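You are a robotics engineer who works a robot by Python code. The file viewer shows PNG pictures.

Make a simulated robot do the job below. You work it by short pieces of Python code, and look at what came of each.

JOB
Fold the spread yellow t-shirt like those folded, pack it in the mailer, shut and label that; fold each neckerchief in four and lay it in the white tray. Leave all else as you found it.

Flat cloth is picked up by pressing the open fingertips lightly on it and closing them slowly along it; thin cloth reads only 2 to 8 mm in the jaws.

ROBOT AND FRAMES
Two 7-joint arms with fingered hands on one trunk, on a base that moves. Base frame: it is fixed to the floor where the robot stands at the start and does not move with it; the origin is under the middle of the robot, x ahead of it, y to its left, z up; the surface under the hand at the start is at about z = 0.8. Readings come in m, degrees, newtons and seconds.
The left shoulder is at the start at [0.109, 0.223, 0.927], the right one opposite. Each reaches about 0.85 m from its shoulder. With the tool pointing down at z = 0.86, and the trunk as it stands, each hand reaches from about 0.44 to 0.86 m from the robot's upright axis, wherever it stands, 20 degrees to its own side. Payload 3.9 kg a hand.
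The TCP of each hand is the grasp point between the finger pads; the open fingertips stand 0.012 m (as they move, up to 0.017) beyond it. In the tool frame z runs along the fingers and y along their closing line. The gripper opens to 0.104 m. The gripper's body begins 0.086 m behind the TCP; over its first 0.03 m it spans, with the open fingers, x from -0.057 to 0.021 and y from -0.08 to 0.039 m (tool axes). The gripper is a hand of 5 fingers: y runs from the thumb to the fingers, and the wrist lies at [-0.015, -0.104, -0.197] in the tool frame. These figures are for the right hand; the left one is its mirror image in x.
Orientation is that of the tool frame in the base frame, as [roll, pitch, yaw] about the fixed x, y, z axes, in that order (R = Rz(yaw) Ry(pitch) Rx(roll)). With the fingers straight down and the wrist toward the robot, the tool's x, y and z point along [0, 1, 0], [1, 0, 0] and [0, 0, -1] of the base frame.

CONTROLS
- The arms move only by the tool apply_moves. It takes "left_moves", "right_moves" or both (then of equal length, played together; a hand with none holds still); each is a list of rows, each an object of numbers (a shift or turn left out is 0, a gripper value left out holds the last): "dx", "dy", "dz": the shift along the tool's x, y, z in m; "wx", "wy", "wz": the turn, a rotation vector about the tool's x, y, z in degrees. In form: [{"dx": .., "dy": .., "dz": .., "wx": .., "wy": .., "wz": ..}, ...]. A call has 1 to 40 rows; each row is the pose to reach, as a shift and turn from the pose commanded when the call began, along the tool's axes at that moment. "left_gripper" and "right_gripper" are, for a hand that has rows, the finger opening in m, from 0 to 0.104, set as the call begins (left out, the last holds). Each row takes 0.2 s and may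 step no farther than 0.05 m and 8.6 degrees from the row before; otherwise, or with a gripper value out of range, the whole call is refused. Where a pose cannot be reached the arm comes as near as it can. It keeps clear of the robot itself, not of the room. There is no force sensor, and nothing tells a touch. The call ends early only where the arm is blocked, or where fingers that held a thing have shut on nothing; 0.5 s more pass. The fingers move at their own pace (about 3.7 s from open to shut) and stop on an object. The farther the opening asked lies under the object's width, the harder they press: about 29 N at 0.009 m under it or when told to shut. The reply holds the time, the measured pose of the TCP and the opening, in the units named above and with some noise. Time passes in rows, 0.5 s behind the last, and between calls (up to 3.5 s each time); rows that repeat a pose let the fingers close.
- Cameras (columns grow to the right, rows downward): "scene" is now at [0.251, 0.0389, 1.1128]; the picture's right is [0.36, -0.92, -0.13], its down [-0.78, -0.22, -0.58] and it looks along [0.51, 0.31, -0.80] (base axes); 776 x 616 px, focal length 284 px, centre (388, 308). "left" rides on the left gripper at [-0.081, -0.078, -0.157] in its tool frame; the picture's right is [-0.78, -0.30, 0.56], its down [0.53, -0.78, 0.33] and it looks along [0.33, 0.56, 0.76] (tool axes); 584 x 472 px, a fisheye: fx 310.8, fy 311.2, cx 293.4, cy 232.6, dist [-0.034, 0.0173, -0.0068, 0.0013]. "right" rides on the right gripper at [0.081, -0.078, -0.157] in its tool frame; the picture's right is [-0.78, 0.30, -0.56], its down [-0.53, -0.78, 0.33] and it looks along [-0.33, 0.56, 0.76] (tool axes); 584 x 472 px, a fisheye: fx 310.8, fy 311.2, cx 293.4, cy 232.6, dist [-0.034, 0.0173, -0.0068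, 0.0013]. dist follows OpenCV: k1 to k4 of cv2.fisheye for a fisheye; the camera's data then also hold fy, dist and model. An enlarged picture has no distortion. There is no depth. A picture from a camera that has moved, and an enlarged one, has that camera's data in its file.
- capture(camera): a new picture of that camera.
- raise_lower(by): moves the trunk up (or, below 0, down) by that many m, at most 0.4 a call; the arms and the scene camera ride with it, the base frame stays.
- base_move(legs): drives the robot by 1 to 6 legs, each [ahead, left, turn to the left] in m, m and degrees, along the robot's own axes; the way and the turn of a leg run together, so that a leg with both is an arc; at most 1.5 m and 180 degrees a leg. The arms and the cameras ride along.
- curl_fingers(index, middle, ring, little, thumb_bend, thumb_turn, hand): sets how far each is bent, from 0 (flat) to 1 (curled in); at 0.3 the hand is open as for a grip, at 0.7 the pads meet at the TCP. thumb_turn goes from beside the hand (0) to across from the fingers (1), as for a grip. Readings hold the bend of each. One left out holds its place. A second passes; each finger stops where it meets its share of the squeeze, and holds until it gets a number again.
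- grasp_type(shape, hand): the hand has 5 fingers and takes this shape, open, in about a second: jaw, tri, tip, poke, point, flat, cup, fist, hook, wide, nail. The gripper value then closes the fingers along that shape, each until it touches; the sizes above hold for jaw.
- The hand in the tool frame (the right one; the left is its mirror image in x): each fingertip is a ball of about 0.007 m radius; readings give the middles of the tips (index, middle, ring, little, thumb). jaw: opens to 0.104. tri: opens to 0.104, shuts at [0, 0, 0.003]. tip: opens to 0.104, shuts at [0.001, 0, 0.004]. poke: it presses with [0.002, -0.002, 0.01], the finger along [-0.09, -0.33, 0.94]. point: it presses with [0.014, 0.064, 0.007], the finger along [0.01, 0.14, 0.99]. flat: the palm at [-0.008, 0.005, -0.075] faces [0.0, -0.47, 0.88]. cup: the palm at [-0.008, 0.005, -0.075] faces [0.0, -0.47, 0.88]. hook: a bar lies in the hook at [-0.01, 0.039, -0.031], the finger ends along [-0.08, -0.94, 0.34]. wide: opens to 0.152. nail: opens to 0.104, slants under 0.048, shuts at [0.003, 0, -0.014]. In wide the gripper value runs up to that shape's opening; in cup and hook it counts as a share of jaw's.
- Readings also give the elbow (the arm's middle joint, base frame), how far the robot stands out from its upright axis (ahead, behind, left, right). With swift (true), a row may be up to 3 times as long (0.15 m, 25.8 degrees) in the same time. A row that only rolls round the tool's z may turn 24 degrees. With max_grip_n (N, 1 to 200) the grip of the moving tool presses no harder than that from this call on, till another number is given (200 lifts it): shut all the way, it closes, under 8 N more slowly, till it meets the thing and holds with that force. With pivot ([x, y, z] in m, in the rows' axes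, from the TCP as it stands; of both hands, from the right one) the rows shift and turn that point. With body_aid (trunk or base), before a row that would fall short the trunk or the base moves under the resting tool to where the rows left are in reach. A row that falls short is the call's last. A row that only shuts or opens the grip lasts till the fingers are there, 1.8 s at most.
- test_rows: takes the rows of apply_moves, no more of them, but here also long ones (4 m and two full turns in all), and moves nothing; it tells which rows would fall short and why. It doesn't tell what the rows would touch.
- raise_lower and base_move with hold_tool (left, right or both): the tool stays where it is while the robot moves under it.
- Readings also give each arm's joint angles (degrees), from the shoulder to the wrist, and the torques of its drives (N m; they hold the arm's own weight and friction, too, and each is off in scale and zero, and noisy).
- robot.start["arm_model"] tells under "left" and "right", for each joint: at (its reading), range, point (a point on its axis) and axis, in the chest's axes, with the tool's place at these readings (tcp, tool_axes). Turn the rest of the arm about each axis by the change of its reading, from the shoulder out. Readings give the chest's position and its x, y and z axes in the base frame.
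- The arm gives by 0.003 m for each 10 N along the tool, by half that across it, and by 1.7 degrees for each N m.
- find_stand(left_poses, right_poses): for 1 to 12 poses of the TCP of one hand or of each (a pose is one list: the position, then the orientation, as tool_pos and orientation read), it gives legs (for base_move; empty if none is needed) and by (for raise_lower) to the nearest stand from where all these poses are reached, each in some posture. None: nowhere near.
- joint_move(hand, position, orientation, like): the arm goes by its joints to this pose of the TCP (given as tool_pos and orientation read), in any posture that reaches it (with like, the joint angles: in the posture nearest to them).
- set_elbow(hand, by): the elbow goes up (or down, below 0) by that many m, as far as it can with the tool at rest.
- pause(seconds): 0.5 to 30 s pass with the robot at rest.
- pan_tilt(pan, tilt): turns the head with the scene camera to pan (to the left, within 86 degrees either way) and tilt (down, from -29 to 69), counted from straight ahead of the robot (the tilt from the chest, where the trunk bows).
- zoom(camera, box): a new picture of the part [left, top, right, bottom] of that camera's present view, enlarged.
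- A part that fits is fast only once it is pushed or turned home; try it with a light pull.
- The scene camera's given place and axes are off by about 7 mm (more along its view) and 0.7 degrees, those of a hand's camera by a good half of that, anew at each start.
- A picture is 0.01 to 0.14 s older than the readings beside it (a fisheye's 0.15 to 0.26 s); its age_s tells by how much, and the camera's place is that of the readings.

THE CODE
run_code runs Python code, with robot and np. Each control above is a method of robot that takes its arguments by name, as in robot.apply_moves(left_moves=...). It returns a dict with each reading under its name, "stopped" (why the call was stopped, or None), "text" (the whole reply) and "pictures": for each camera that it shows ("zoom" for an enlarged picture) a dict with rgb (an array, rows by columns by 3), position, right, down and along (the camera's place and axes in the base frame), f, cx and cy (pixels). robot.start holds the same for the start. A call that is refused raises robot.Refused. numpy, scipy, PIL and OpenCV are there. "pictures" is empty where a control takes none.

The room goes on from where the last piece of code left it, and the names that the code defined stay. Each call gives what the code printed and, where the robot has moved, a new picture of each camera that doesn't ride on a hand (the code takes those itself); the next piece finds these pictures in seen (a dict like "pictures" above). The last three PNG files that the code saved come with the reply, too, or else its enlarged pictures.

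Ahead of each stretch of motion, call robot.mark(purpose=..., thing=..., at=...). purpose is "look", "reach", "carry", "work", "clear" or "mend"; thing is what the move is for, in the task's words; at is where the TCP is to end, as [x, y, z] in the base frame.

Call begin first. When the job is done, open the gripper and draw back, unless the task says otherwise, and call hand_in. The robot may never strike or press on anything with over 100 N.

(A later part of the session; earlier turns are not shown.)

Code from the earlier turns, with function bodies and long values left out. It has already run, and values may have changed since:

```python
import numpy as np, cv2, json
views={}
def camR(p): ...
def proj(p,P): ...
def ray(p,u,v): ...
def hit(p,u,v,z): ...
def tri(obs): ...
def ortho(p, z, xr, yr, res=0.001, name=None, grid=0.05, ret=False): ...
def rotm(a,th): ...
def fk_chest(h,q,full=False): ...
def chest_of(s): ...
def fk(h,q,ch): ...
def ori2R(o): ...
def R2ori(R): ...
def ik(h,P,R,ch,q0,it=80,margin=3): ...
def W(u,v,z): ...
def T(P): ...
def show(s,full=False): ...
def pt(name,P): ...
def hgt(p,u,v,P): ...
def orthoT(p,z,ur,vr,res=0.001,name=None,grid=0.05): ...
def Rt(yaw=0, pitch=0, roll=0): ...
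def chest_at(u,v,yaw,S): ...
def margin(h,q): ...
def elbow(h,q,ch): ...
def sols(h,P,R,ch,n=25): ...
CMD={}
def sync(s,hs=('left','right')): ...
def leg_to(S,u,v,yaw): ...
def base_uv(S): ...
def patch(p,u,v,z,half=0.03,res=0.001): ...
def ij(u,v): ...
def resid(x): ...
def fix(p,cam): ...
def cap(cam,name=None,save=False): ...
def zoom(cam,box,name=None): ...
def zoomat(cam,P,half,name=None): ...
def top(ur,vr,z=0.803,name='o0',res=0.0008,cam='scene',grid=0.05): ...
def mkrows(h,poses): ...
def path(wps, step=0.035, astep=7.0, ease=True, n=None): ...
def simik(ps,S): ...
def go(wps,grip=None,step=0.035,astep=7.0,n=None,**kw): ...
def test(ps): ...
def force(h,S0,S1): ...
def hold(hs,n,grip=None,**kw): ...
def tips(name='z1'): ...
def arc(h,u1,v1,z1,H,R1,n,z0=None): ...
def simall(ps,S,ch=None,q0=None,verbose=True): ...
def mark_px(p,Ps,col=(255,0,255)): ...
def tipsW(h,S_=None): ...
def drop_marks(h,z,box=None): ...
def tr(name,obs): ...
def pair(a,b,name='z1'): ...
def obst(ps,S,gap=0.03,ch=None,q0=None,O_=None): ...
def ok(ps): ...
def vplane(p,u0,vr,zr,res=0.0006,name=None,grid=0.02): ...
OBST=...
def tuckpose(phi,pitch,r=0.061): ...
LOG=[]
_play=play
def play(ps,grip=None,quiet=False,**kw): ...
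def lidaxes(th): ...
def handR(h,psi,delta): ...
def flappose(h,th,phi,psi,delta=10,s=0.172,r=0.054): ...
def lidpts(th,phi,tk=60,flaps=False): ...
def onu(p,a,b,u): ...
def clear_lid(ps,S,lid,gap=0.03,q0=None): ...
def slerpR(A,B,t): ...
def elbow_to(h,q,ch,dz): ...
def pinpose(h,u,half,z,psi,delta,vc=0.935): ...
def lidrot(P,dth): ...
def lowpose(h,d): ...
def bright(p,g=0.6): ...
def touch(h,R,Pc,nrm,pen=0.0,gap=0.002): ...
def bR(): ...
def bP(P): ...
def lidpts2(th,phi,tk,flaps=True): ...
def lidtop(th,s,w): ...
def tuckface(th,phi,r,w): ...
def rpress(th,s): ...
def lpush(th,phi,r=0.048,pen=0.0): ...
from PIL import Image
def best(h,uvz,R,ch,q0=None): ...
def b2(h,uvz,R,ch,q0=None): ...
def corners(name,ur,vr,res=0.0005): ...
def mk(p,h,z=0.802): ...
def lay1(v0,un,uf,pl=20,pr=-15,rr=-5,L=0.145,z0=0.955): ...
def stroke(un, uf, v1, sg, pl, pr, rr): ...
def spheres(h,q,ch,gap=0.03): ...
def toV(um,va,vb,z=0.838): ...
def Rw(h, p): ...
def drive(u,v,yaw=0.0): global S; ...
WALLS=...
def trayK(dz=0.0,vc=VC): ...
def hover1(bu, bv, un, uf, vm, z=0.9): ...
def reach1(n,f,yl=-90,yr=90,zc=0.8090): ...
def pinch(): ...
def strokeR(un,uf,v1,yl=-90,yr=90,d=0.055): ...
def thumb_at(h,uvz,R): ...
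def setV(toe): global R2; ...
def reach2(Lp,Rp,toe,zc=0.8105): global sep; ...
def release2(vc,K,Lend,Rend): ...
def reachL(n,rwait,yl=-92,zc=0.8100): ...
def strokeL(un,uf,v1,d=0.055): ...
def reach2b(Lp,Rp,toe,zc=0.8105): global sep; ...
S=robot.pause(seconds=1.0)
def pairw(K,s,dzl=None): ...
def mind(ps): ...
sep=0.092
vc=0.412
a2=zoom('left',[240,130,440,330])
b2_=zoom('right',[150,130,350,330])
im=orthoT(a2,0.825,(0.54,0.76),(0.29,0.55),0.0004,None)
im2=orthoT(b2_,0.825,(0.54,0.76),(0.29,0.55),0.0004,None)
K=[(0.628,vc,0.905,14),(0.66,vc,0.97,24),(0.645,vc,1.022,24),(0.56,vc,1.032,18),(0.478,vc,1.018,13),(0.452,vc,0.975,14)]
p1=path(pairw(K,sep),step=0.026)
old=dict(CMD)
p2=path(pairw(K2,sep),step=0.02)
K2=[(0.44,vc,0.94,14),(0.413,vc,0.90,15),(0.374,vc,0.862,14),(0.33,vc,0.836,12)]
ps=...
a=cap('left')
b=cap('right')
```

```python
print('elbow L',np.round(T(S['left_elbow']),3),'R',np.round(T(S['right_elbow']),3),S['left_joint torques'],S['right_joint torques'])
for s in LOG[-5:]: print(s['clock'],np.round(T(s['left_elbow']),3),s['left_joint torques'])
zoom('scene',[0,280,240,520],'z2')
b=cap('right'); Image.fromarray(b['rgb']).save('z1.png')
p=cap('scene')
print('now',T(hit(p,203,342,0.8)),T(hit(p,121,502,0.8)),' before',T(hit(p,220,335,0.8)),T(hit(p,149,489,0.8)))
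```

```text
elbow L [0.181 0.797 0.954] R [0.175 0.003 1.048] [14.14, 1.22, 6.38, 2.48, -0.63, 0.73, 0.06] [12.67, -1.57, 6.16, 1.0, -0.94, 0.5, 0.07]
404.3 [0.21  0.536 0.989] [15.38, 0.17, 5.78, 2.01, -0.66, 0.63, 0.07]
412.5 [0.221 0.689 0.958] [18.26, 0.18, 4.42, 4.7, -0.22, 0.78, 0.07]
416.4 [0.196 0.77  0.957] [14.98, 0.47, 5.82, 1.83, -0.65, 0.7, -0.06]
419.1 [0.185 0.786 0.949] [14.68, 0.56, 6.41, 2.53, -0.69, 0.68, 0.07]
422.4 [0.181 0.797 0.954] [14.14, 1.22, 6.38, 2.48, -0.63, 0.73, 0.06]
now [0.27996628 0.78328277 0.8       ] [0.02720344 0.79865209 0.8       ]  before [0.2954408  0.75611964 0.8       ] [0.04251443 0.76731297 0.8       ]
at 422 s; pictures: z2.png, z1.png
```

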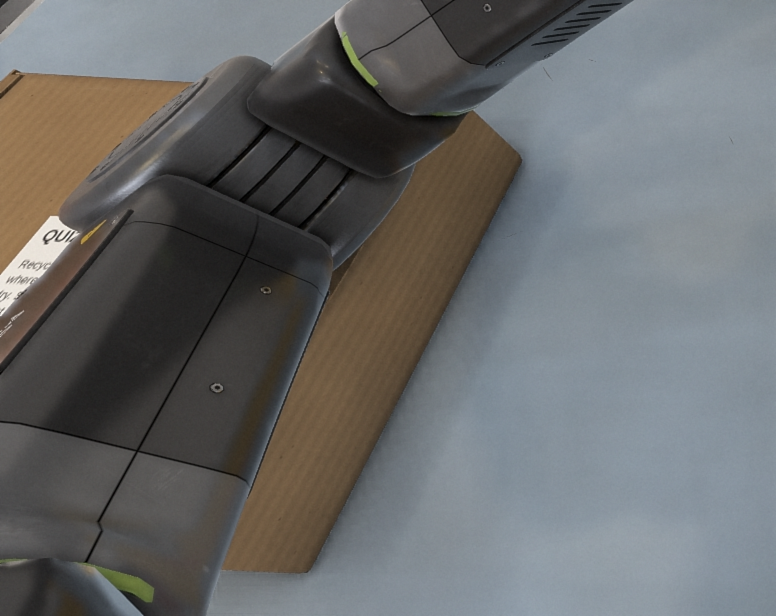

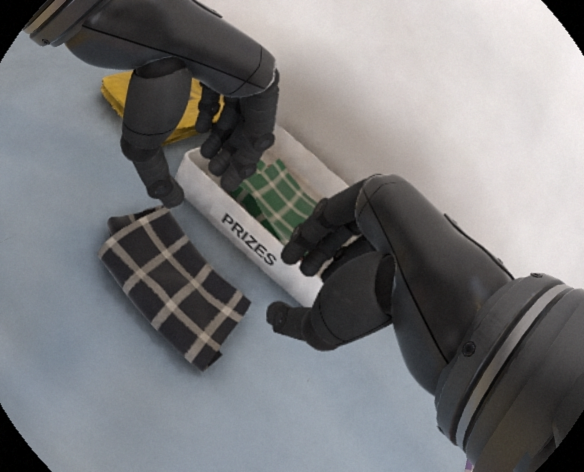

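```python
class Halt(Exception): pass
def play(ps,grip=None,quiet=False,**kw):
    s=_play(ps,grip,quiet,**kw); LOG.append({k:v for k,v in s.items() if k!='pictures'})
    if s['stopped']: raise Halt(s['stopped'])
    return s
robot.mark(purpose='mend',thing='mailer',at=S['left_tool_pos'])
S=robot.set_elbow(hand='left',by=0.12); sync(S); show(S); print(T(S['left_elbow']))
zoom('scene',[0,280,240,520],'z2')
```

```text
t 423.7 stopped None []
left uvz [0.4345 0.4558 0.9257] ori [161.0, 6.0, 77.9] gap 0.0273 q [98.0, 37.4, -89.8, 111.3, 41.6, -57.5, 71.7]
right uvz [0.429  0.3643 0.9197] ori [163.7, -6.2, 118.4] gap 0.0257 q [91.3, 40.0, -81.3, 111.8, 44.9, -60.7, 63.5]
base [0.1331, 0.3984, 8.0] chest [0.145, 0.4003, 1.0798] [0.9806, 0.1398, -0.1377] travel [-0.196, 0.195] head [0.1, 45.0]
[0.18838358 0.82735596 1.076     ]
at 424 s; pictures: scene, z2.png
```

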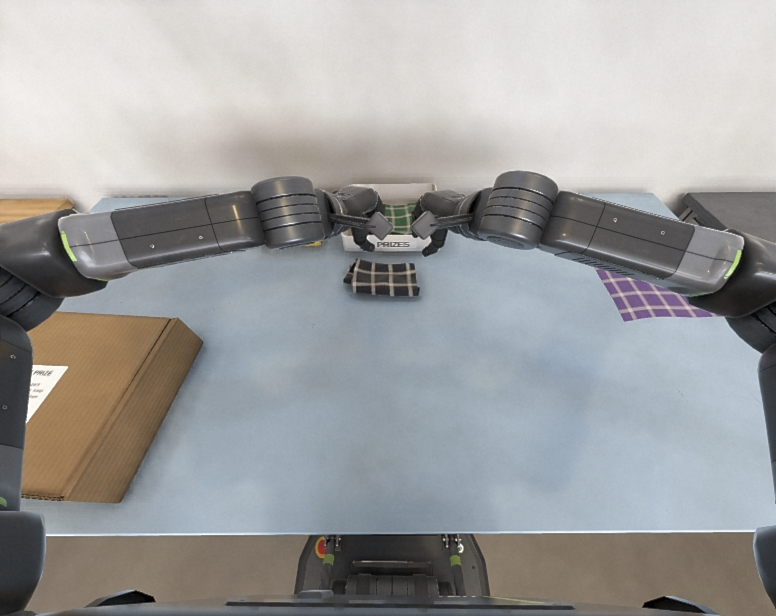

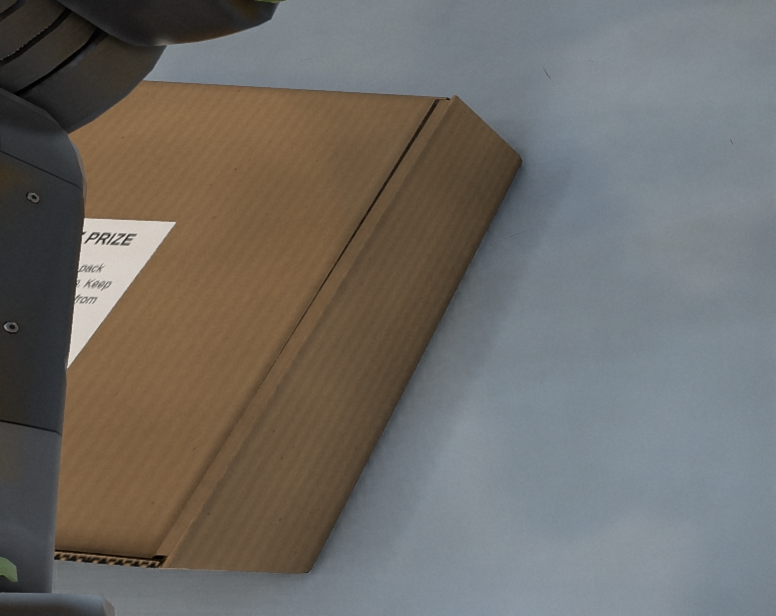

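```python
print(OBST); print(list(views.keys()))
st=robot.start['pictures']['scene']; Image.fromarray(st['rgb']).save('z1.png')
orthoT(st,0.80,(-0.1,0.5),(0.65,1.25),0.001,'o1')
top((-0.1,0.5),(0.65,1.25),z=0.80,name='o0',res=0.001)
```

```text
{'wallR': ((0.034, 0.288), (0.78, 0.789), (0.8, 0.884)), 'wallL': ((0.034, 0.288), (1.079, 1.088), (0.8, 0.884)), 'wallF': ((0.034, 0.038), (0.78, 1.088), (0.8, 0.884)), 'lid': ((0.284, 0.288), (0.718, 1.15), (0.8, 1.13)), 'tuck': ((0.284, 0.288), (0.796, 1.072), (1.13, 1.209)), 'disp': ((-0.03, 0.13), (1.1, 1.22), (0.8, 0.885)), 'table': ((-0.012, 0.75), (-0.36, 1.25), (0.77, 0.8))}
['s0', 's1', 'z1', 'z2', 'z3', 'l0', 'r0', 's2', 'box_a', 'lab_a', 'tray_a', 'shirt_a', 'l1', 'r1', 's3', 'box_b', 's4', 'l2', 'r2', 's4z', 'o0_src', 'l3', 'r3', 'o1_src', 'lab_b', 'shirt_in', 'lab_c', 'lab_l', 'tray_b', 'tray_c', 'legs']
at 424 s; pictures: z1.png, o1.png, o0.png
```

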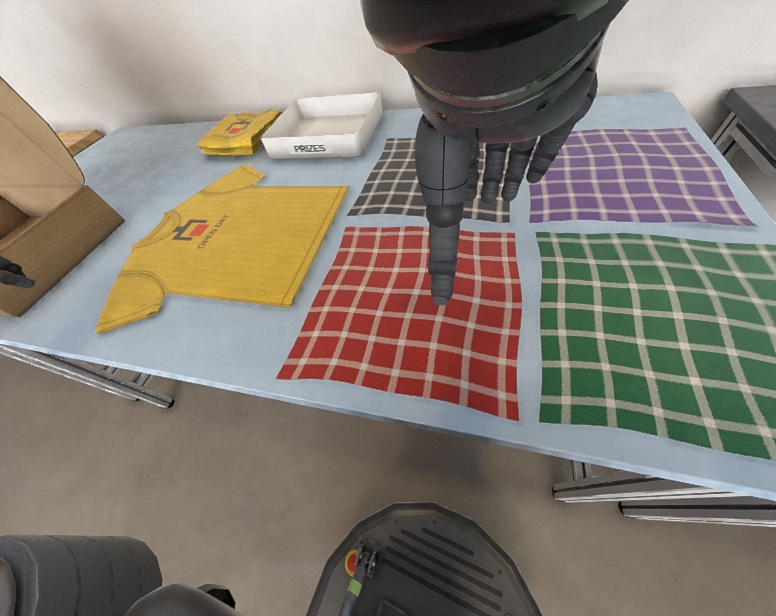

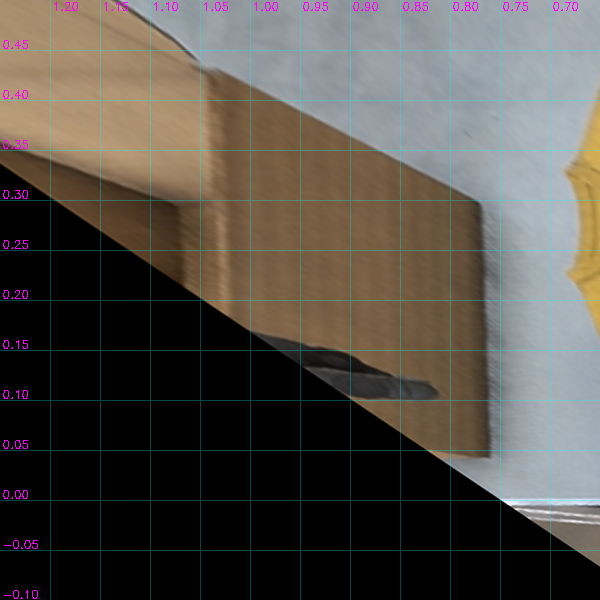

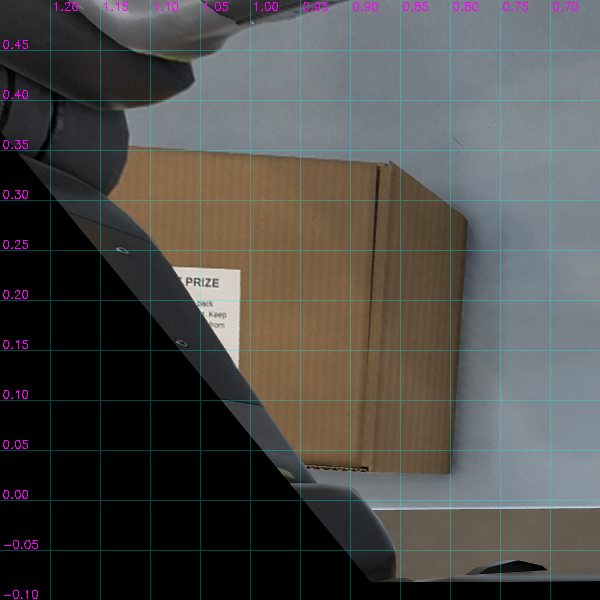

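```python
WALLS['mailer']=[[0.02,0.30],[0.775,1.11],[0.8,0.915]]   # padded for the elbow's true size
a=zoom('left',[280,240,490,430]); b=zoom('right',[80,190,280,385]); pair(a,b,'z1')
sc=zoom('scene',[330,235,435,315],'z2')
```

```text
at 424 s; pictures: z1.png, z2.png
```

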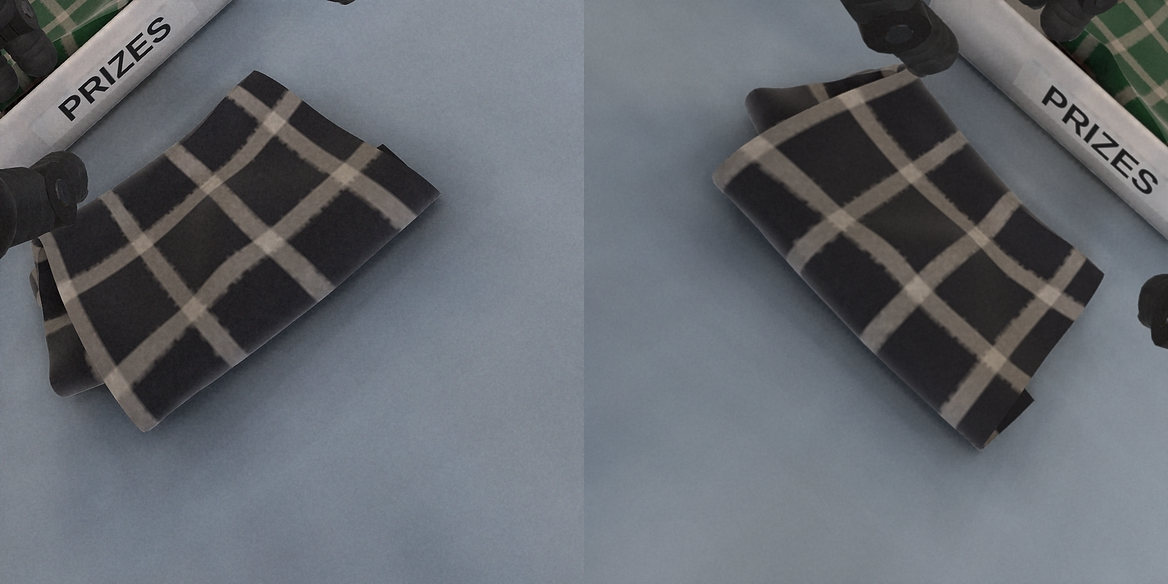

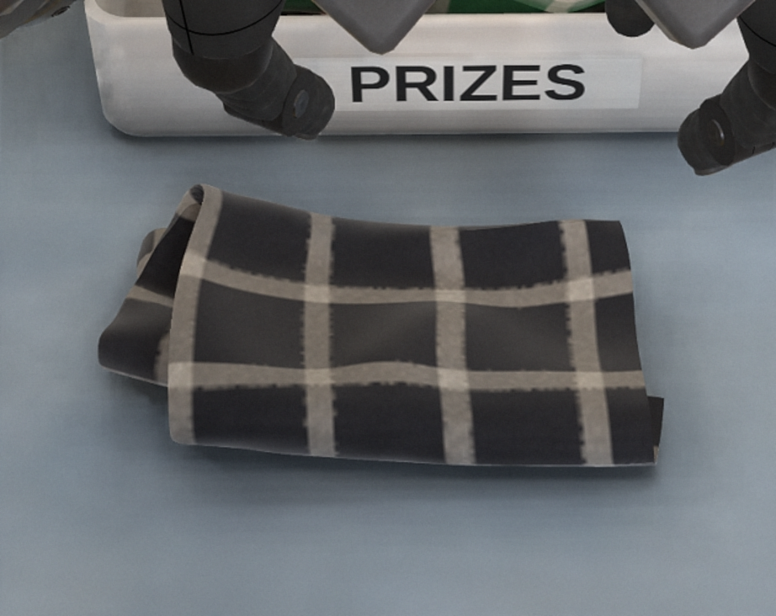

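```python
for nm,obs in dict(farright=[(a,255,70),(b,1104-584,274),(sc,620,221)],farleft=[(b,905-584,68),(sc,200,187)],nearleft=[(a,148,430),(b,715-584,178),(sc,175,440)],nearright=[(a,439,193),(b,982-584,449),(sc,655,462)],
  s1=[(a,274,121),(b,1051-584,297),(sc,581,290)],s2=[(a,209,181),(b,981-584,237),(sc,449,296)],s3=[(a,143,246),(b,912-584,174),(sc,316,293)],s4=[(a,68,290),(b,853-584,100),(sc,193,268)],
  t1=[(a,344,176),(b,992-584,361),(sc,592,380)],t3=[(a,194,310),(b,841-584,220),(sc,318,375)],fe2=[(a,172,147),(b,1011-584,197),(sc,445,228)],fe3=[(a,108,197),(b,962-584,135),(sc,320,213)],wedge=[(a,60,394),(b,750-584,92),(sc,100,358)],A=[(a,34,285),(sc,148,238)]).items(): tr(nm,obs)
```

```text
farright [0.4752 0.3713 0.8151] [0.0001 0.0002 0.0001]
farleft [0.4735 0.4985 0.8314] [0.0001 0.0001]
nearleft [0.3932 0.5025 0.8107] [0.0005 0.0011 0.0006]
nearright [0.3893 0.3648 0.8039] [0.0001 0.0004 0.0003]
s1 [0.4535 0.3831 0.8072] [0.0001 0.0008 0.0007]
s2 [0.4542 0.4235 0.8044] [0.0006 0.0004 0.0004]
s3 [0.4504 0.464  0.8092] [0.0009 0.0006 0.0004]
s4 [0.449  0.5    0.8226] [0.0001 0.0004 0.0003]
t1 [0.4119 0.3833 0.8131] [0.0008 0.0006 0.0008]
t3 [0.41   0.4616 0.8184] [0.0003 0.0003 0.0002]
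fe2 [0.4706 0.4255 0.8178] [0.0009 0.0007 0.0008]
fe3 [0.4771 0.4632 0.8167] [0.0013 0.0012 0.0002]
wedge [0.425  0.5272 0.8114] [0.0011 0.0025 0.0014]
A [0.4677 0.5152 0.8155] [0.0005 0.0005]
at 424 s; pictures: none, as the robot has not moved
```

```python
sep=0.09; setV(17); DZL=0.0; sync(S)
vc=0.436
def pr(u,v,zl,zr,p): return {'left':(W(u,v+sep/2,zl),Rw('left',p)),'right':(W(u,v-sep/2,zr),Rw('right',p))}
K=[pr(0.468,vc,0.86,0.857,10),pr(0.473,vc,0.835,0.83,7),pr(0.474,vc,0.8205,0.8150,6)]
ps=path({h:[k[h] for k in K] for h in ['left','right']},step=0.025); simall(ps,S); obst(ps,S,0.026,O_=WALLS); print(mind(ps))
for h in ps: print(h,np.round(T(ps[h][-1][0]+np.array(S[h+'_fingertips'])@ps[h][-1][1].T),3))
```

```text
n 6 margin {'left': 35, 'right': 35} err {'left': np.float64(0.0001), 'right': np.float64(0.0001)} dist (np.float64(-0.009), 2, (np.int64(15), np.int64(15))) {'left': [91.0, 35.0, -95.0, 95.0, 49.0, -45.0, 62.0], 'right': [84.0, 30.0, -86.0, 92.0, 46.0, -51.0, 59.0]}
left {'front': (0.01, 5, 8), 'left': (0.013, 5, 8), 'stack': (0.031, 5, 8)}
right {'front': (0.008, 5, 8), 'right': (0.039, 5, 8)}
[-0.006 -0.008 -0.009 -0.009 -0.009 -0.009]
left [[0.491 0.468 0.82 ]
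 [0.497 0.485 0.819]
 [0.502 0.499 0.82 ]
 [0.507 0.518 0.829]
 [0.455 0.487 0.814]]
right [[0.492 0.403 0.815]
 [0.496 0.387 0.813]
 [0.502 0.371 0.813]
 [0.508 0.357 0.824]
 [0.456 0.386 0.809]]
at 424 s; pictures: none, as the robot has not moved
```

```python
K=[pr(0.465,vc,0.862,0.858,8),pr(0.471,vc,0.836,0.831,4),pr(0.472,vc,0.8180,0.8135,2)]
ps=path({h:[k[h] for k in K] for h in ['left','right']},step=0.025); obst(ps,S,0.025,O_=WALLS); print(mind(ps))
robot.mark(purpose='mend',thing='black neckerchief',at=W(0.472,vc,0.815).tolist())
if ok(ps):
    play(ps)
    hold(['left','right'],1,{'left':0.0,'right':0.0},max_grip_n=7.5)
    print(S['left_fingertips'],S['right_fingertips'],T(S['left_elbow']))
    a=zoom('left',[220,110,480,420]); b=zoom('right',[104,110,364,420]); pair(a,b,'z1')
```

```text
left {'front': (0.008, 5, 8), 'left': (0.011, 5, 8), 'stack': (0.03, 5, 8)}
right {'front': (0.007, 5, 8), 'right': (0.039, 5, 8)}
[-0.007 -0.008 -0.009 -0.009 -0.009 -0.009]
left uvz [0.4719 0.4811 0.8174] err mm [-0.1  0.1 -0.6] gap 0.026 q [ 92.  34. -94.  92.  56. -46.  58.]
right uvz [0.4725 0.3921 0.8163] err mm [0.5 1.1 2.8] gap 0.0264 q [ 85.  29. -85.  90.  52. -52.  56.]
left uvz [0.4724 0.4814 0.8176] err mm [ 0.4  0.4 -0.4] gap 0.0 q [ 92.  34. -94.  92.  56. -46.  58.]
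right uvz [0.473  0.3924 0.816 ] err mm [1.  1.4 2.5] gap 0.0 q [ 85.  29. -85.  90.  52. -52.  56.]
[[-0.0063, 0.0043, 0.0044], [0.0112, 0.0031, 0.0047], [0.0273, -0.0011, 0.0011], [0.0424, 0.0008, -0.0131], [-0.0007, -0.0078, 0.0047]] [[0.0059, 0.0046, 0.0036], [-0.0113, 0.003, 0.005], [-0.0278, 0.0003, 0.0002], [-0.0431, 0.0014, -0.0117], [0.0012, -0.0095, 0.0043]] [0.19722041 0.81189923 1.042     ]
at 429 s; pictures: scene, z1.png
```

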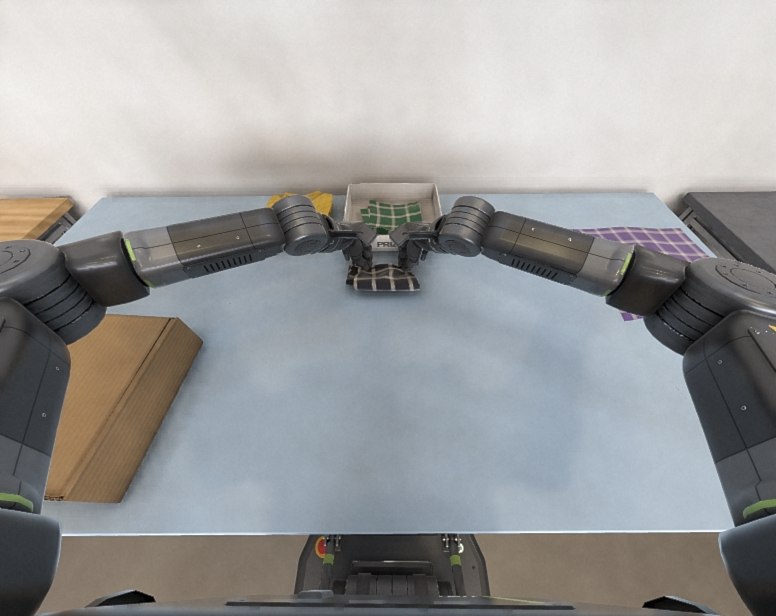

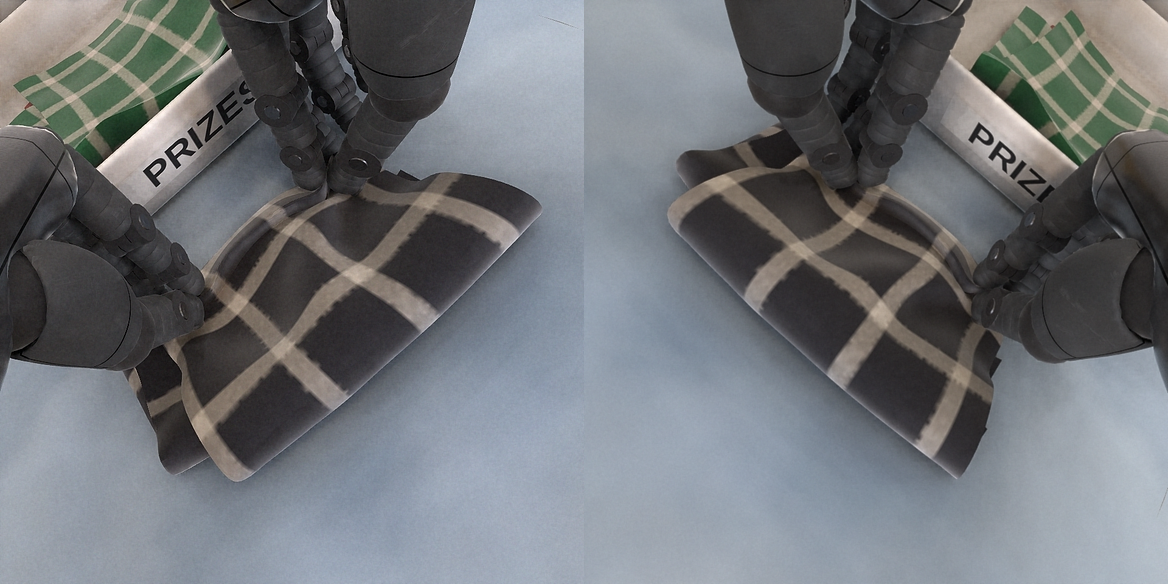

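```python
sep=0.092
ps=path(pairw([(0.462,vc,0.87,3),(0.45,vc,0.94,6),(0.465,vc,0.995,10)],sep),step=0.028); simall(ps,S); obst(ps,S,0.0,O_=WALLS)
if ok(ps): play(ps,max_grip_n=11)
sc=zoom('scene',[300,130,460,300],'z2')
a=cap('left'); b=cap('right'); pair(a,b,'z1')
```

```text
n 8 margin {'left': 42, 'right': 44} err {'left': np.float64(0.0002), 'right': np.float64(0.0002)} dist (np.float64(-0.008), 0, (np.int64(15), np.int64(15))) {'left': [107.0, 37.0, -87.0, 100.0, 65.0, -58.0, 56.0], 'right': [101.0, 31.0, -78.0, 97.0, 60.0, -65.0, 55.0]}
left {'front': (0.021, 0, 8), 'left': (0.022, 0, 8), 'stack': (0.033, 0, 8)}
right {'front': (0.019, 0, 8), 'right': (0.043, 0, 8)}
left uvz [0.4653 0.4821 0.9944] err mm [ 0.3  0.1 -0.6] gap 0.0 q [108.  37. -88. 100.  65. -58.  56.]
right uvz [0.4651 0.39   0.9947] err mm [ 0.1  0.  -0.3] gap 0.0 q [100.  32. -77.  98.  59. -65.  55.]
at 436 s; pictures: scene, z2.png, z1.png
```

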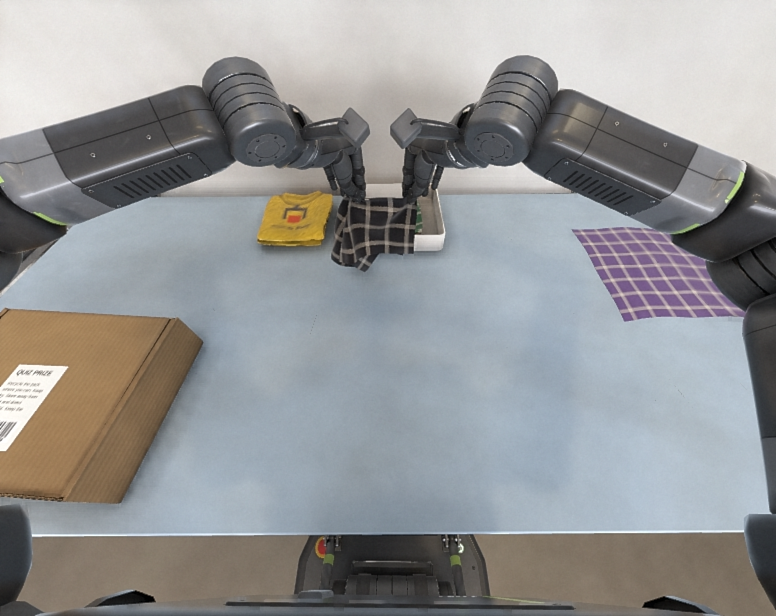

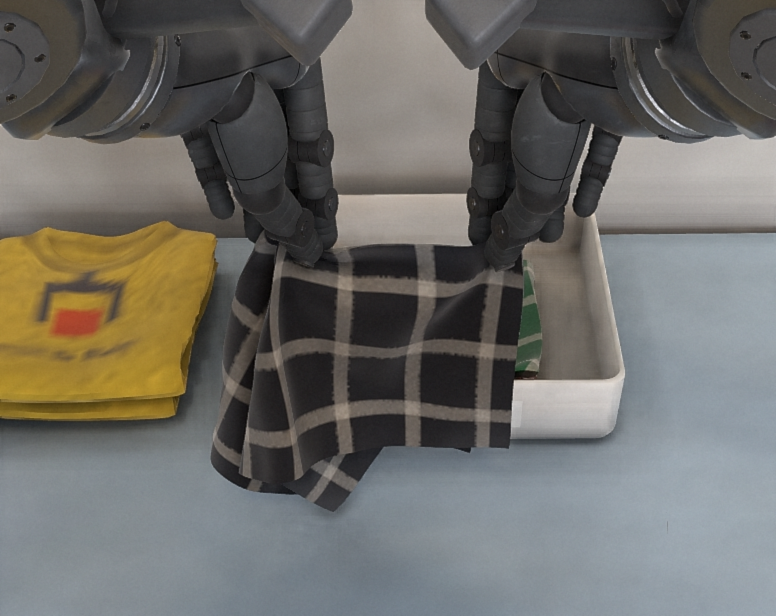

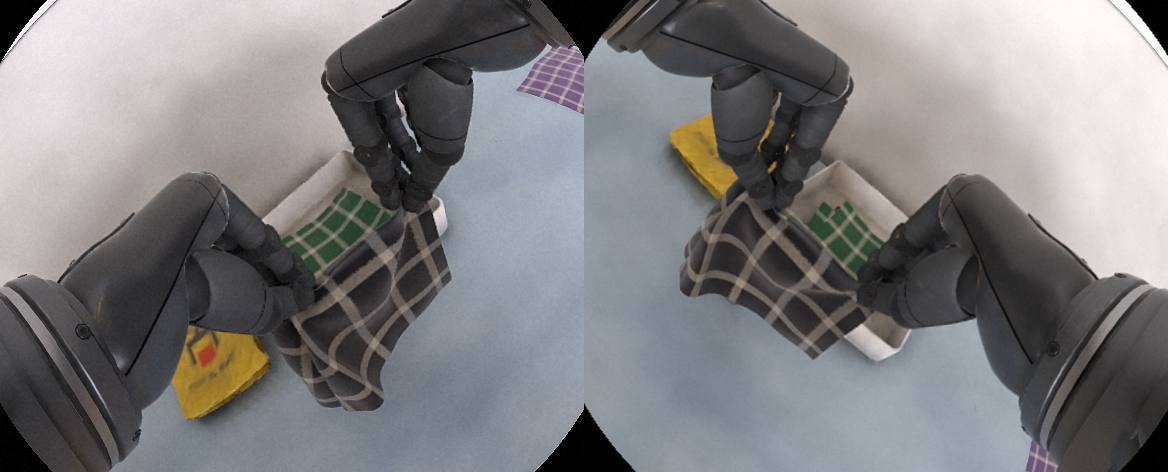

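```python
robot.mark(purpose='mend',thing='black neckerchief',at=W(0.40,0.15,0.825).tolist())
drive(-0.16,0.135)
bb=base_uv(S); vc=0.15
K=[(bb[0]+0.52,vc,0.99,6),(bb[0]+0.445,vc,0.978,0)]
K2=[(bb[0]+0.455,vc,0.945,-3),(bb[0]+0.485,vc,0.905,-7),(bb[0]+0.53,vc,0.862,-11),(bb[0]+0.58,vc,0.824,-13)]
p1=path(pairw(K,sep),step=0.028); old=dict(CMD)
for h in p1: CMD[h]=p1[h][-1]
p2=path(pairw(K2,sep),step=0.02); CMD.update(old)
ps={h:p1[h]+p2[h] for h in p1}
simall(ps,S); obst(ps,S,0.0,O_=WALLS); print(ok(ps))
```

```text
None [-0.157  0.125  0.   ] 0.0 438.1
left [0.4408 0.1879 0.994 ] 0.0
right [0.4412 0.0964 0.9945] 0.0
n 19 margin {'left': 18, 'right': 21} err {'left': np.float64(0.0002), 'right': np.float64(0.0002)} dist (np.float64(-0.007), 1, (np.int64(15), np.int64(15))) {'left': [94.0, 33.0, -93.0, 86.0, 79.0, -54.0, 45.0], 'right': [87.0, 26.0, -83.0, 84.0, 70.0, -62.0, 48.0]}
left {}
right {}
True
at 438 s; pictures: scene
```

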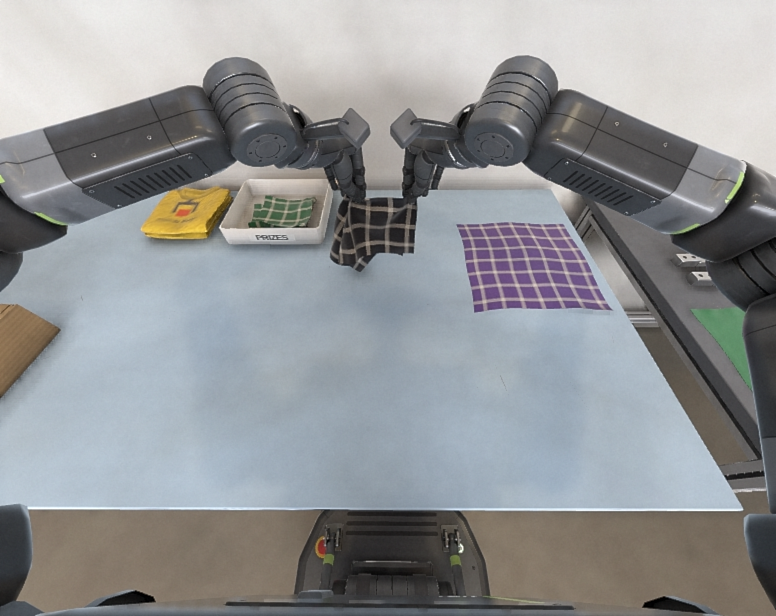

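```python
play(ps)
ue=bb[0]+0.58
ps=path({'left':[(W(ue+0.022,vc+0.047,0.819),Rw('left',-6)),(W(ue+0.04,vc+0.05,0.824),Rw('left',0)),(W(ue+0.0,vc+0.13,0.90),Rt(-40,0,-5))],'right':[(W(ue+0.022,vc-0.047,0.818),Rw('right',-6)),(W(ue+0.04,vc-0.05,0.822),Rw('right',0)),(W(ue-0.05,vc-0.12,0.89),Rt(25,0,5))]},step=0.026)
ps={h:[CMD[h]]*3+ps[h] for h in ps}; simall(ps,S); obst(ps,S,0.026,O_=WALLS)
if ok(ps): play(ps,{'left':0.026,'right':0.026})
top((0.22,0.50),(0.02,0.32),z=0.803,name='o0',res=0.0004)
a=cap('left'); b=cap('right'); pair(a,b,'z1')
```

```text
left uvz [0.4222 0.1956 0.8242] err mm [-0.4 -0.4  0.2] gap 0.0 q [ 93.  33. -92.  87.  78. -55.  46.]
right uvz [0.4227 0.1043 0.8237] err mm [ 0.1  0.3 -0.3] gap 0.0 q [ 87.  26. -82.  84.  70. -62.  49.]
n 11 margin {'left': 54, 'right': 36} err {'left': np.float64(0.0), 'right': np.float64(0.0001)} dist (np.float64(-0.007), 0, (np.int64(15), np.int64(15))) {'left': [99.0, 46.0, -89.0, 90.0, 93.0, -55.0, 5.0], 'right': [93.0, 43.0, -82.0, 108.0, 67.0, -65.0, 45.0]}
left {'front': (0.048, 7, 3), 'right': (0.048, 7, 3)}
right {}
left uvz [0.4218 0.2797 0.8997] err mm [-0.8 -0.3 -0.3] gap 0.0248 q [ 99.  46. -88.  91.  92. -55.   6.]
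right uvz [0.3734 0.0299 0.8897] err mm [ 0.8 -0.1 -0.3] gap 0.0276 q [ 93.  43. -81. 108.  66. -65.  45.]
at 447 s; pictures: scene, o0.png, z1.png
```

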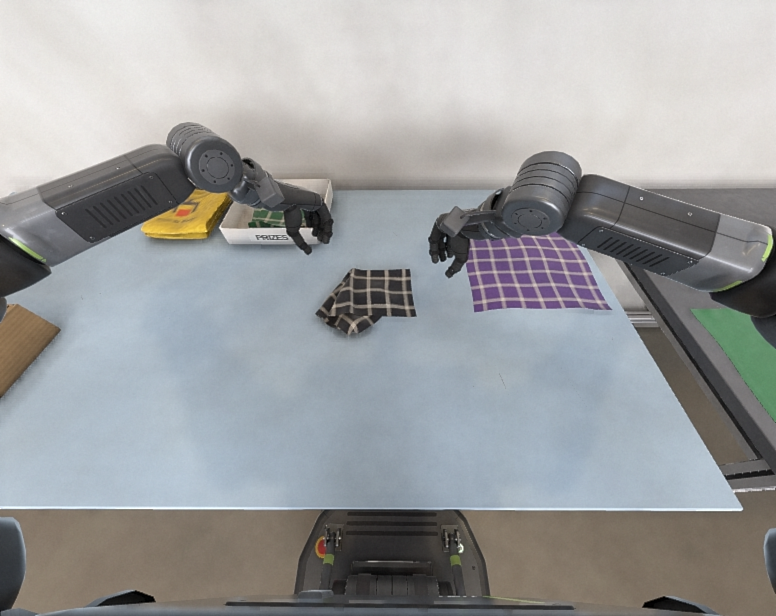

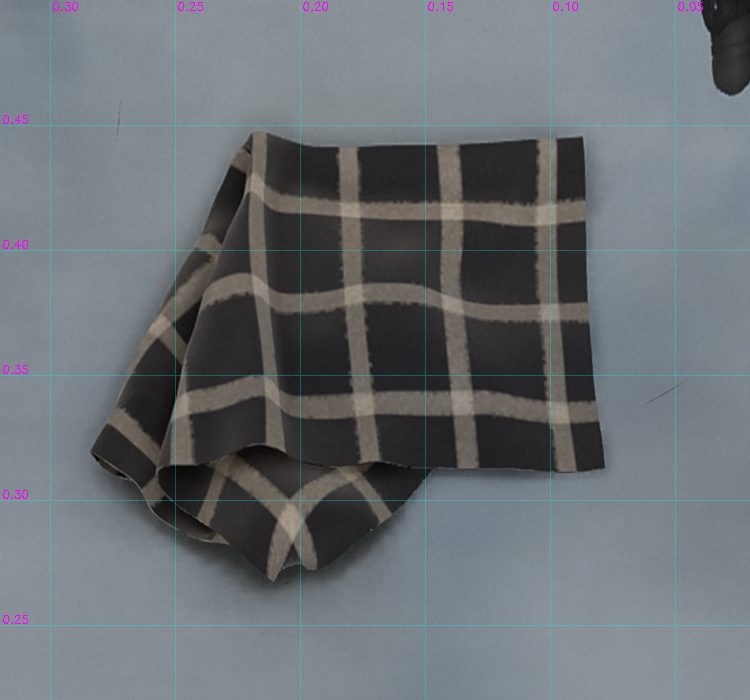

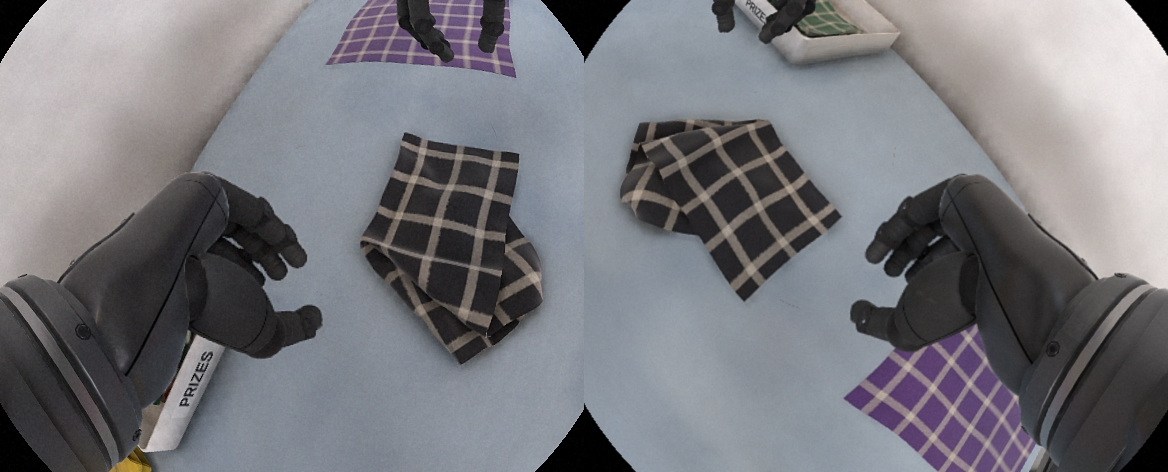

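```python
b=zoom('right',[90,150,280,320],'z1'); sc=zoom('scene',[360,255,430,330],'z2')
```

```text
at 447 s; pictures: z1.png, z2.png
```

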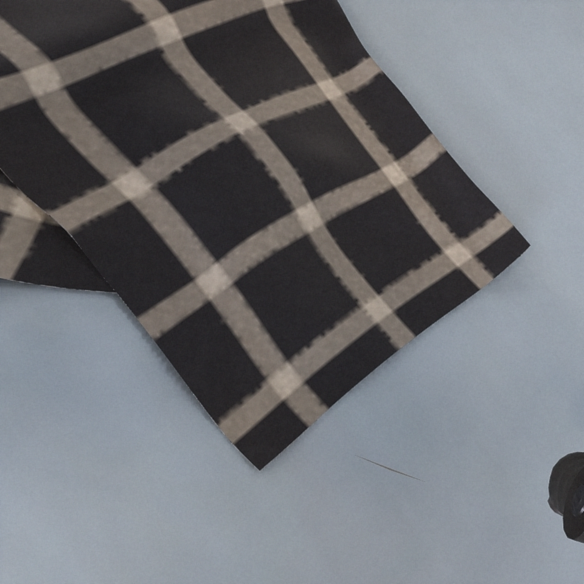

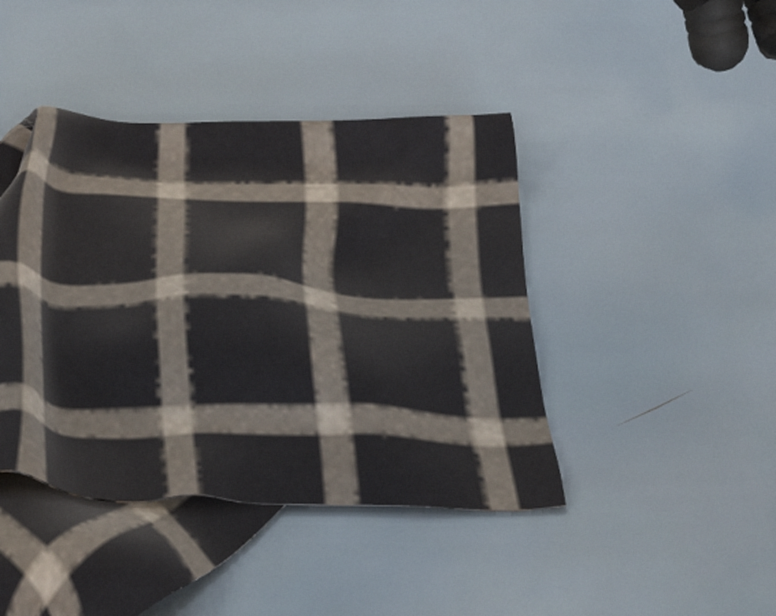

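```python
RC=Rt(-2,0,0); c1=(0.350,0.0885)
ps=path({'right':[(W(0.356,0.075,0.85),Rt(4,0,1)),(W(*c1,0.828),RC),(W(*c1,0.8100),RC)],'left':[(W(0.37,0.31,0.905),Rt(-60,0,-3)),(W(0.34,0.31,0.90),Rt(-70,0,0)),(W(0.335,0.31,0.895),Rt(-74,0,0))]},step=0.022,astep=6)
simall(ps,S); obst(ps,S,0.04,O_=WALLS)
robot.mark(purpose='mend',thing='black neckerchief',at=W(*c1,0.81).tolist())
if ok(ps):
    play(ps,{'left':0.044,'right':0.042})
    b0=zoom('right',[170,170,390,400])
    hold(['right'],1,{'right':0.0},max_grip_n=6); print(S['right_fingertips'])
    b=zoom('right',[170,170,390,400]); pair(b0,b,'z1')
    sc=zoom('scene',[350,250,440,340],'z2')
```

```text
n 8 margin {'right': 28, 'left': 43} err {'right': np.float64(0.0001), 'left': np.float64(0.0002)} dist (np.float64(0.082), 7, (np.int64(10), np.int64(15))) {'right': [87.0, 25.0, -90.0, 109.0, 42.0, -86.0, 87.0], 'left': [95.0, 56.0, -82.0, 100.0, 109.0, -63.0, -34.0]}
right {}
left {}
right uvz [0.3505 0.0897 0.8126] err mm [0.5 1.2 2.6] gap 0.0425 q [ 88.  26. -91. 109.  43. -86.  88.]
left uvz [0.3339 0.3104 0.8951] err mm [-1.1  0.4  0.1] gap 0.0428 q [ 95.  56. -82. 101. 108. -63. -33.]
right uvz [0.3509 0.0895 0.8131] err mm [0.9 1.  3.1] gap 0.0 q [ 88.  26. -91. 109.  43. -86.  88.]
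[[0.0078, 0.0047, 0.0051], [-0.0104, 0.0015, 0.003], [-0.0288, -0.0003, 0.0014], [-0.0416, 0.0025, -0.0122], [-0.0009, -0.0077, 0.0026]]
at 452 s; pictures: scene, z1.png, z2.png
```

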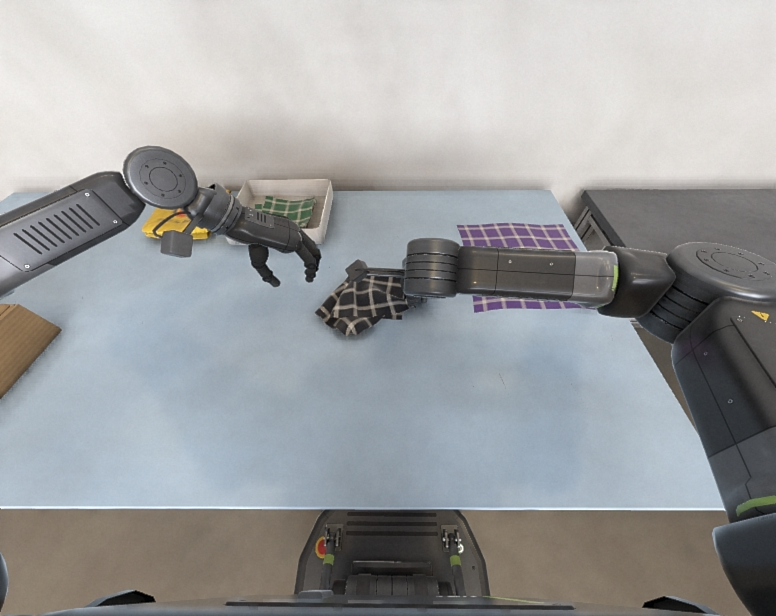

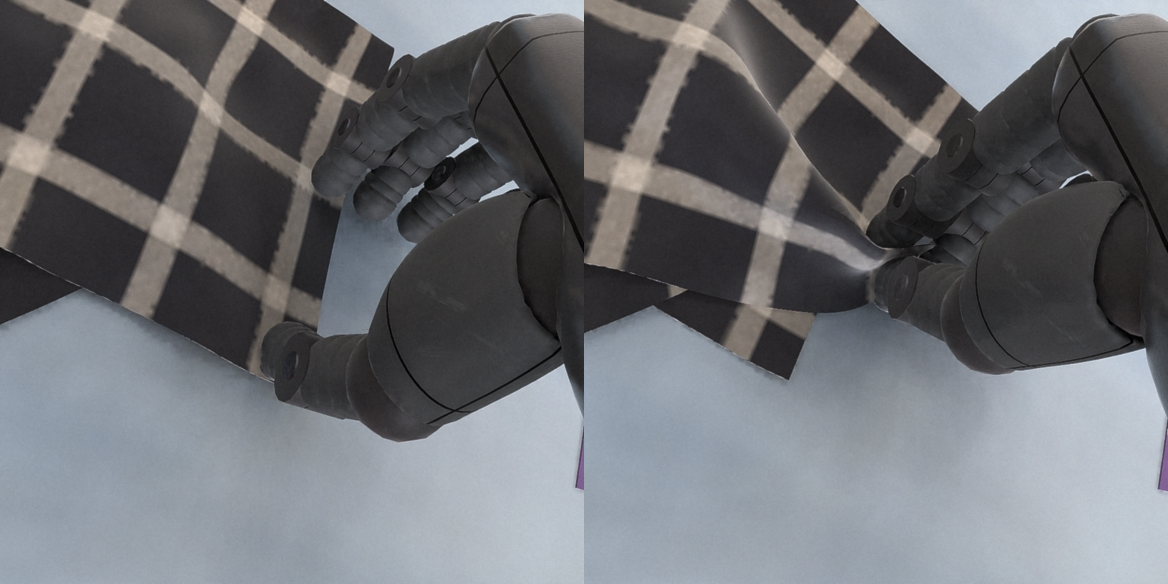

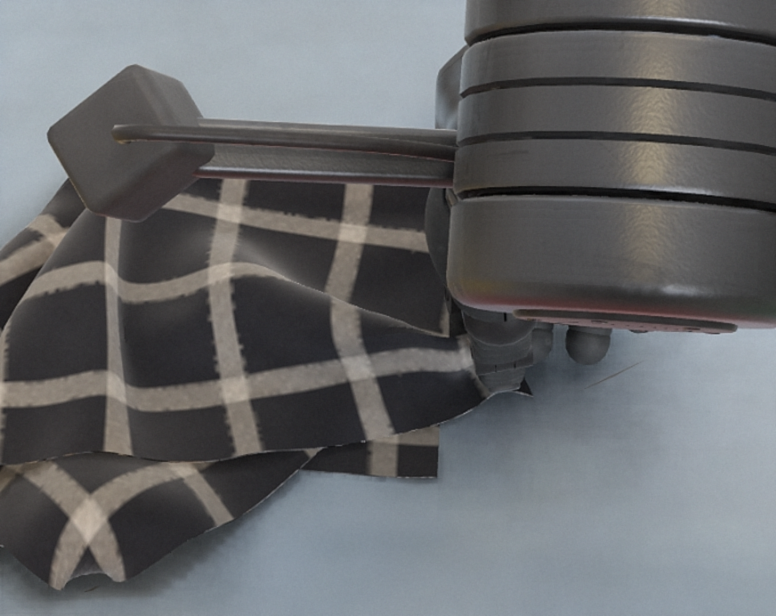

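```python
ps=path({'right':[(W(0.368,0.09,0.852),Rt(18,0,0)),(W(0.415,0.09,0.878),Rt(52,0,0)),(W(0.462,0.092,0.872),Rt(84,0,0))]},step=0.02,astep=7); simall(ps,S)
if ok(ps): play(ps,max_grip_n=11)
top((0.22,0.52),(0.02,0.32),z=0.802,name='o0',res=0.0004)
a=cap('left'); b=cap('right'); pair(a,b,'z1')
```

```text
n 14 margin {'right': 32} err {'right': np.float64(0.0)} dist (np.float64(0.086), 0, (np.int64(10), np.int64(15))) {'right': [92.0, 17.0, -77.0, 53.0, 107.0, -71.0, -52.0]}
right uvz [0.4627 0.0919 0.8719] err mm [ 0.7 -0.1 -0.1] gap 0.0 q [ 91.  17. -74.  55. 104. -72. -51.]
at 456 s; pictures: scene, o0.png, z1.png
```

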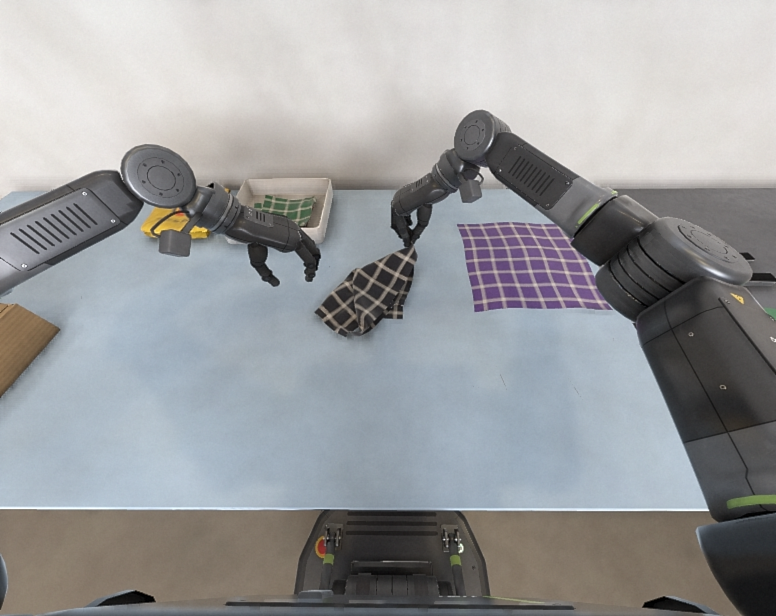

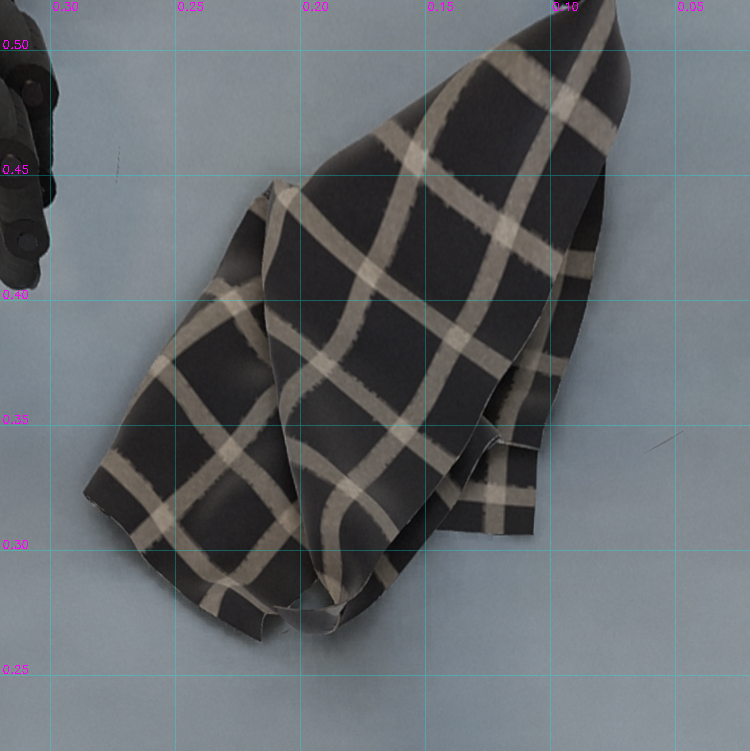

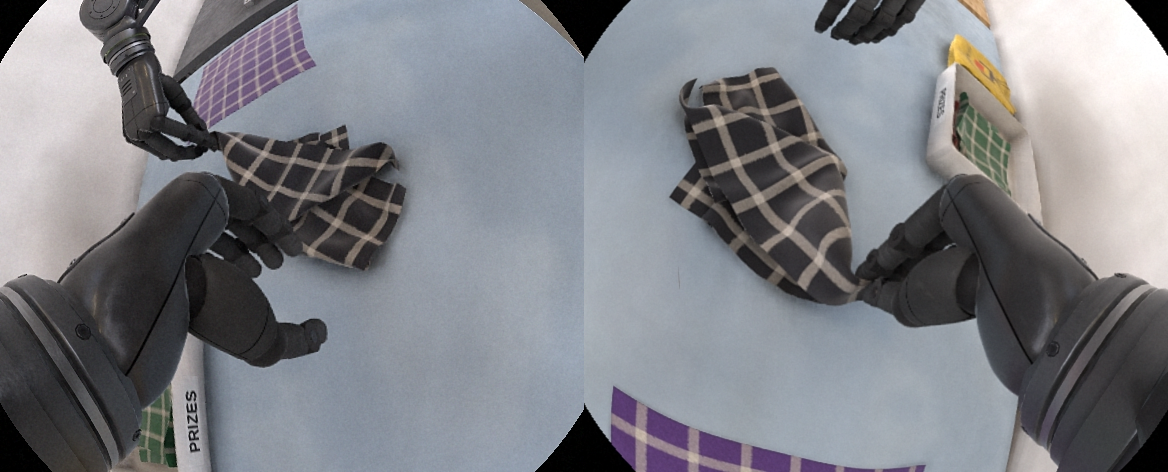

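```python
RL=Rt(-90,1,0); c2=(0.316,0.121)
ps=path({'left':[(W(0.315,0.20,0.875),Rt(-86,1,0)),(W(*c2,0.838),RL)]},step=0.035); simall(ps,S)
robot.mark(purpose='mend',thing='black neckerchief',at=W(*c2,0.81).tolist())
if ok(ps): play(ps,{'left':0.024})
pl=zoom('left',[220,190,400,380]); Image.fromarray(mk(pl,'left')).save('z1.png')
pr_=zoom('right',[60,120,220,280]); im=mk(pr_,'left'); Image.fromarray(im).save('z2.png')
```

```text
n 7 margin {'left': 42} err {'left': np.float64(0.0003)} dist (np.float64(0.071), 5, (np.int64(11), np.int64(10))) {'left': [90.0, 30.0, -87.0, 95.0, 102.0, -56.0, -31.0]}
left uvz [0.3149 0.1211 0.8377] err mm [-1.1  0.1 -0.3] gap 0.0248 q [ 91.  30. -88.  95. 102. -56. -31.]
at 458 s; pictures: scene, z1.png, z2.png
```

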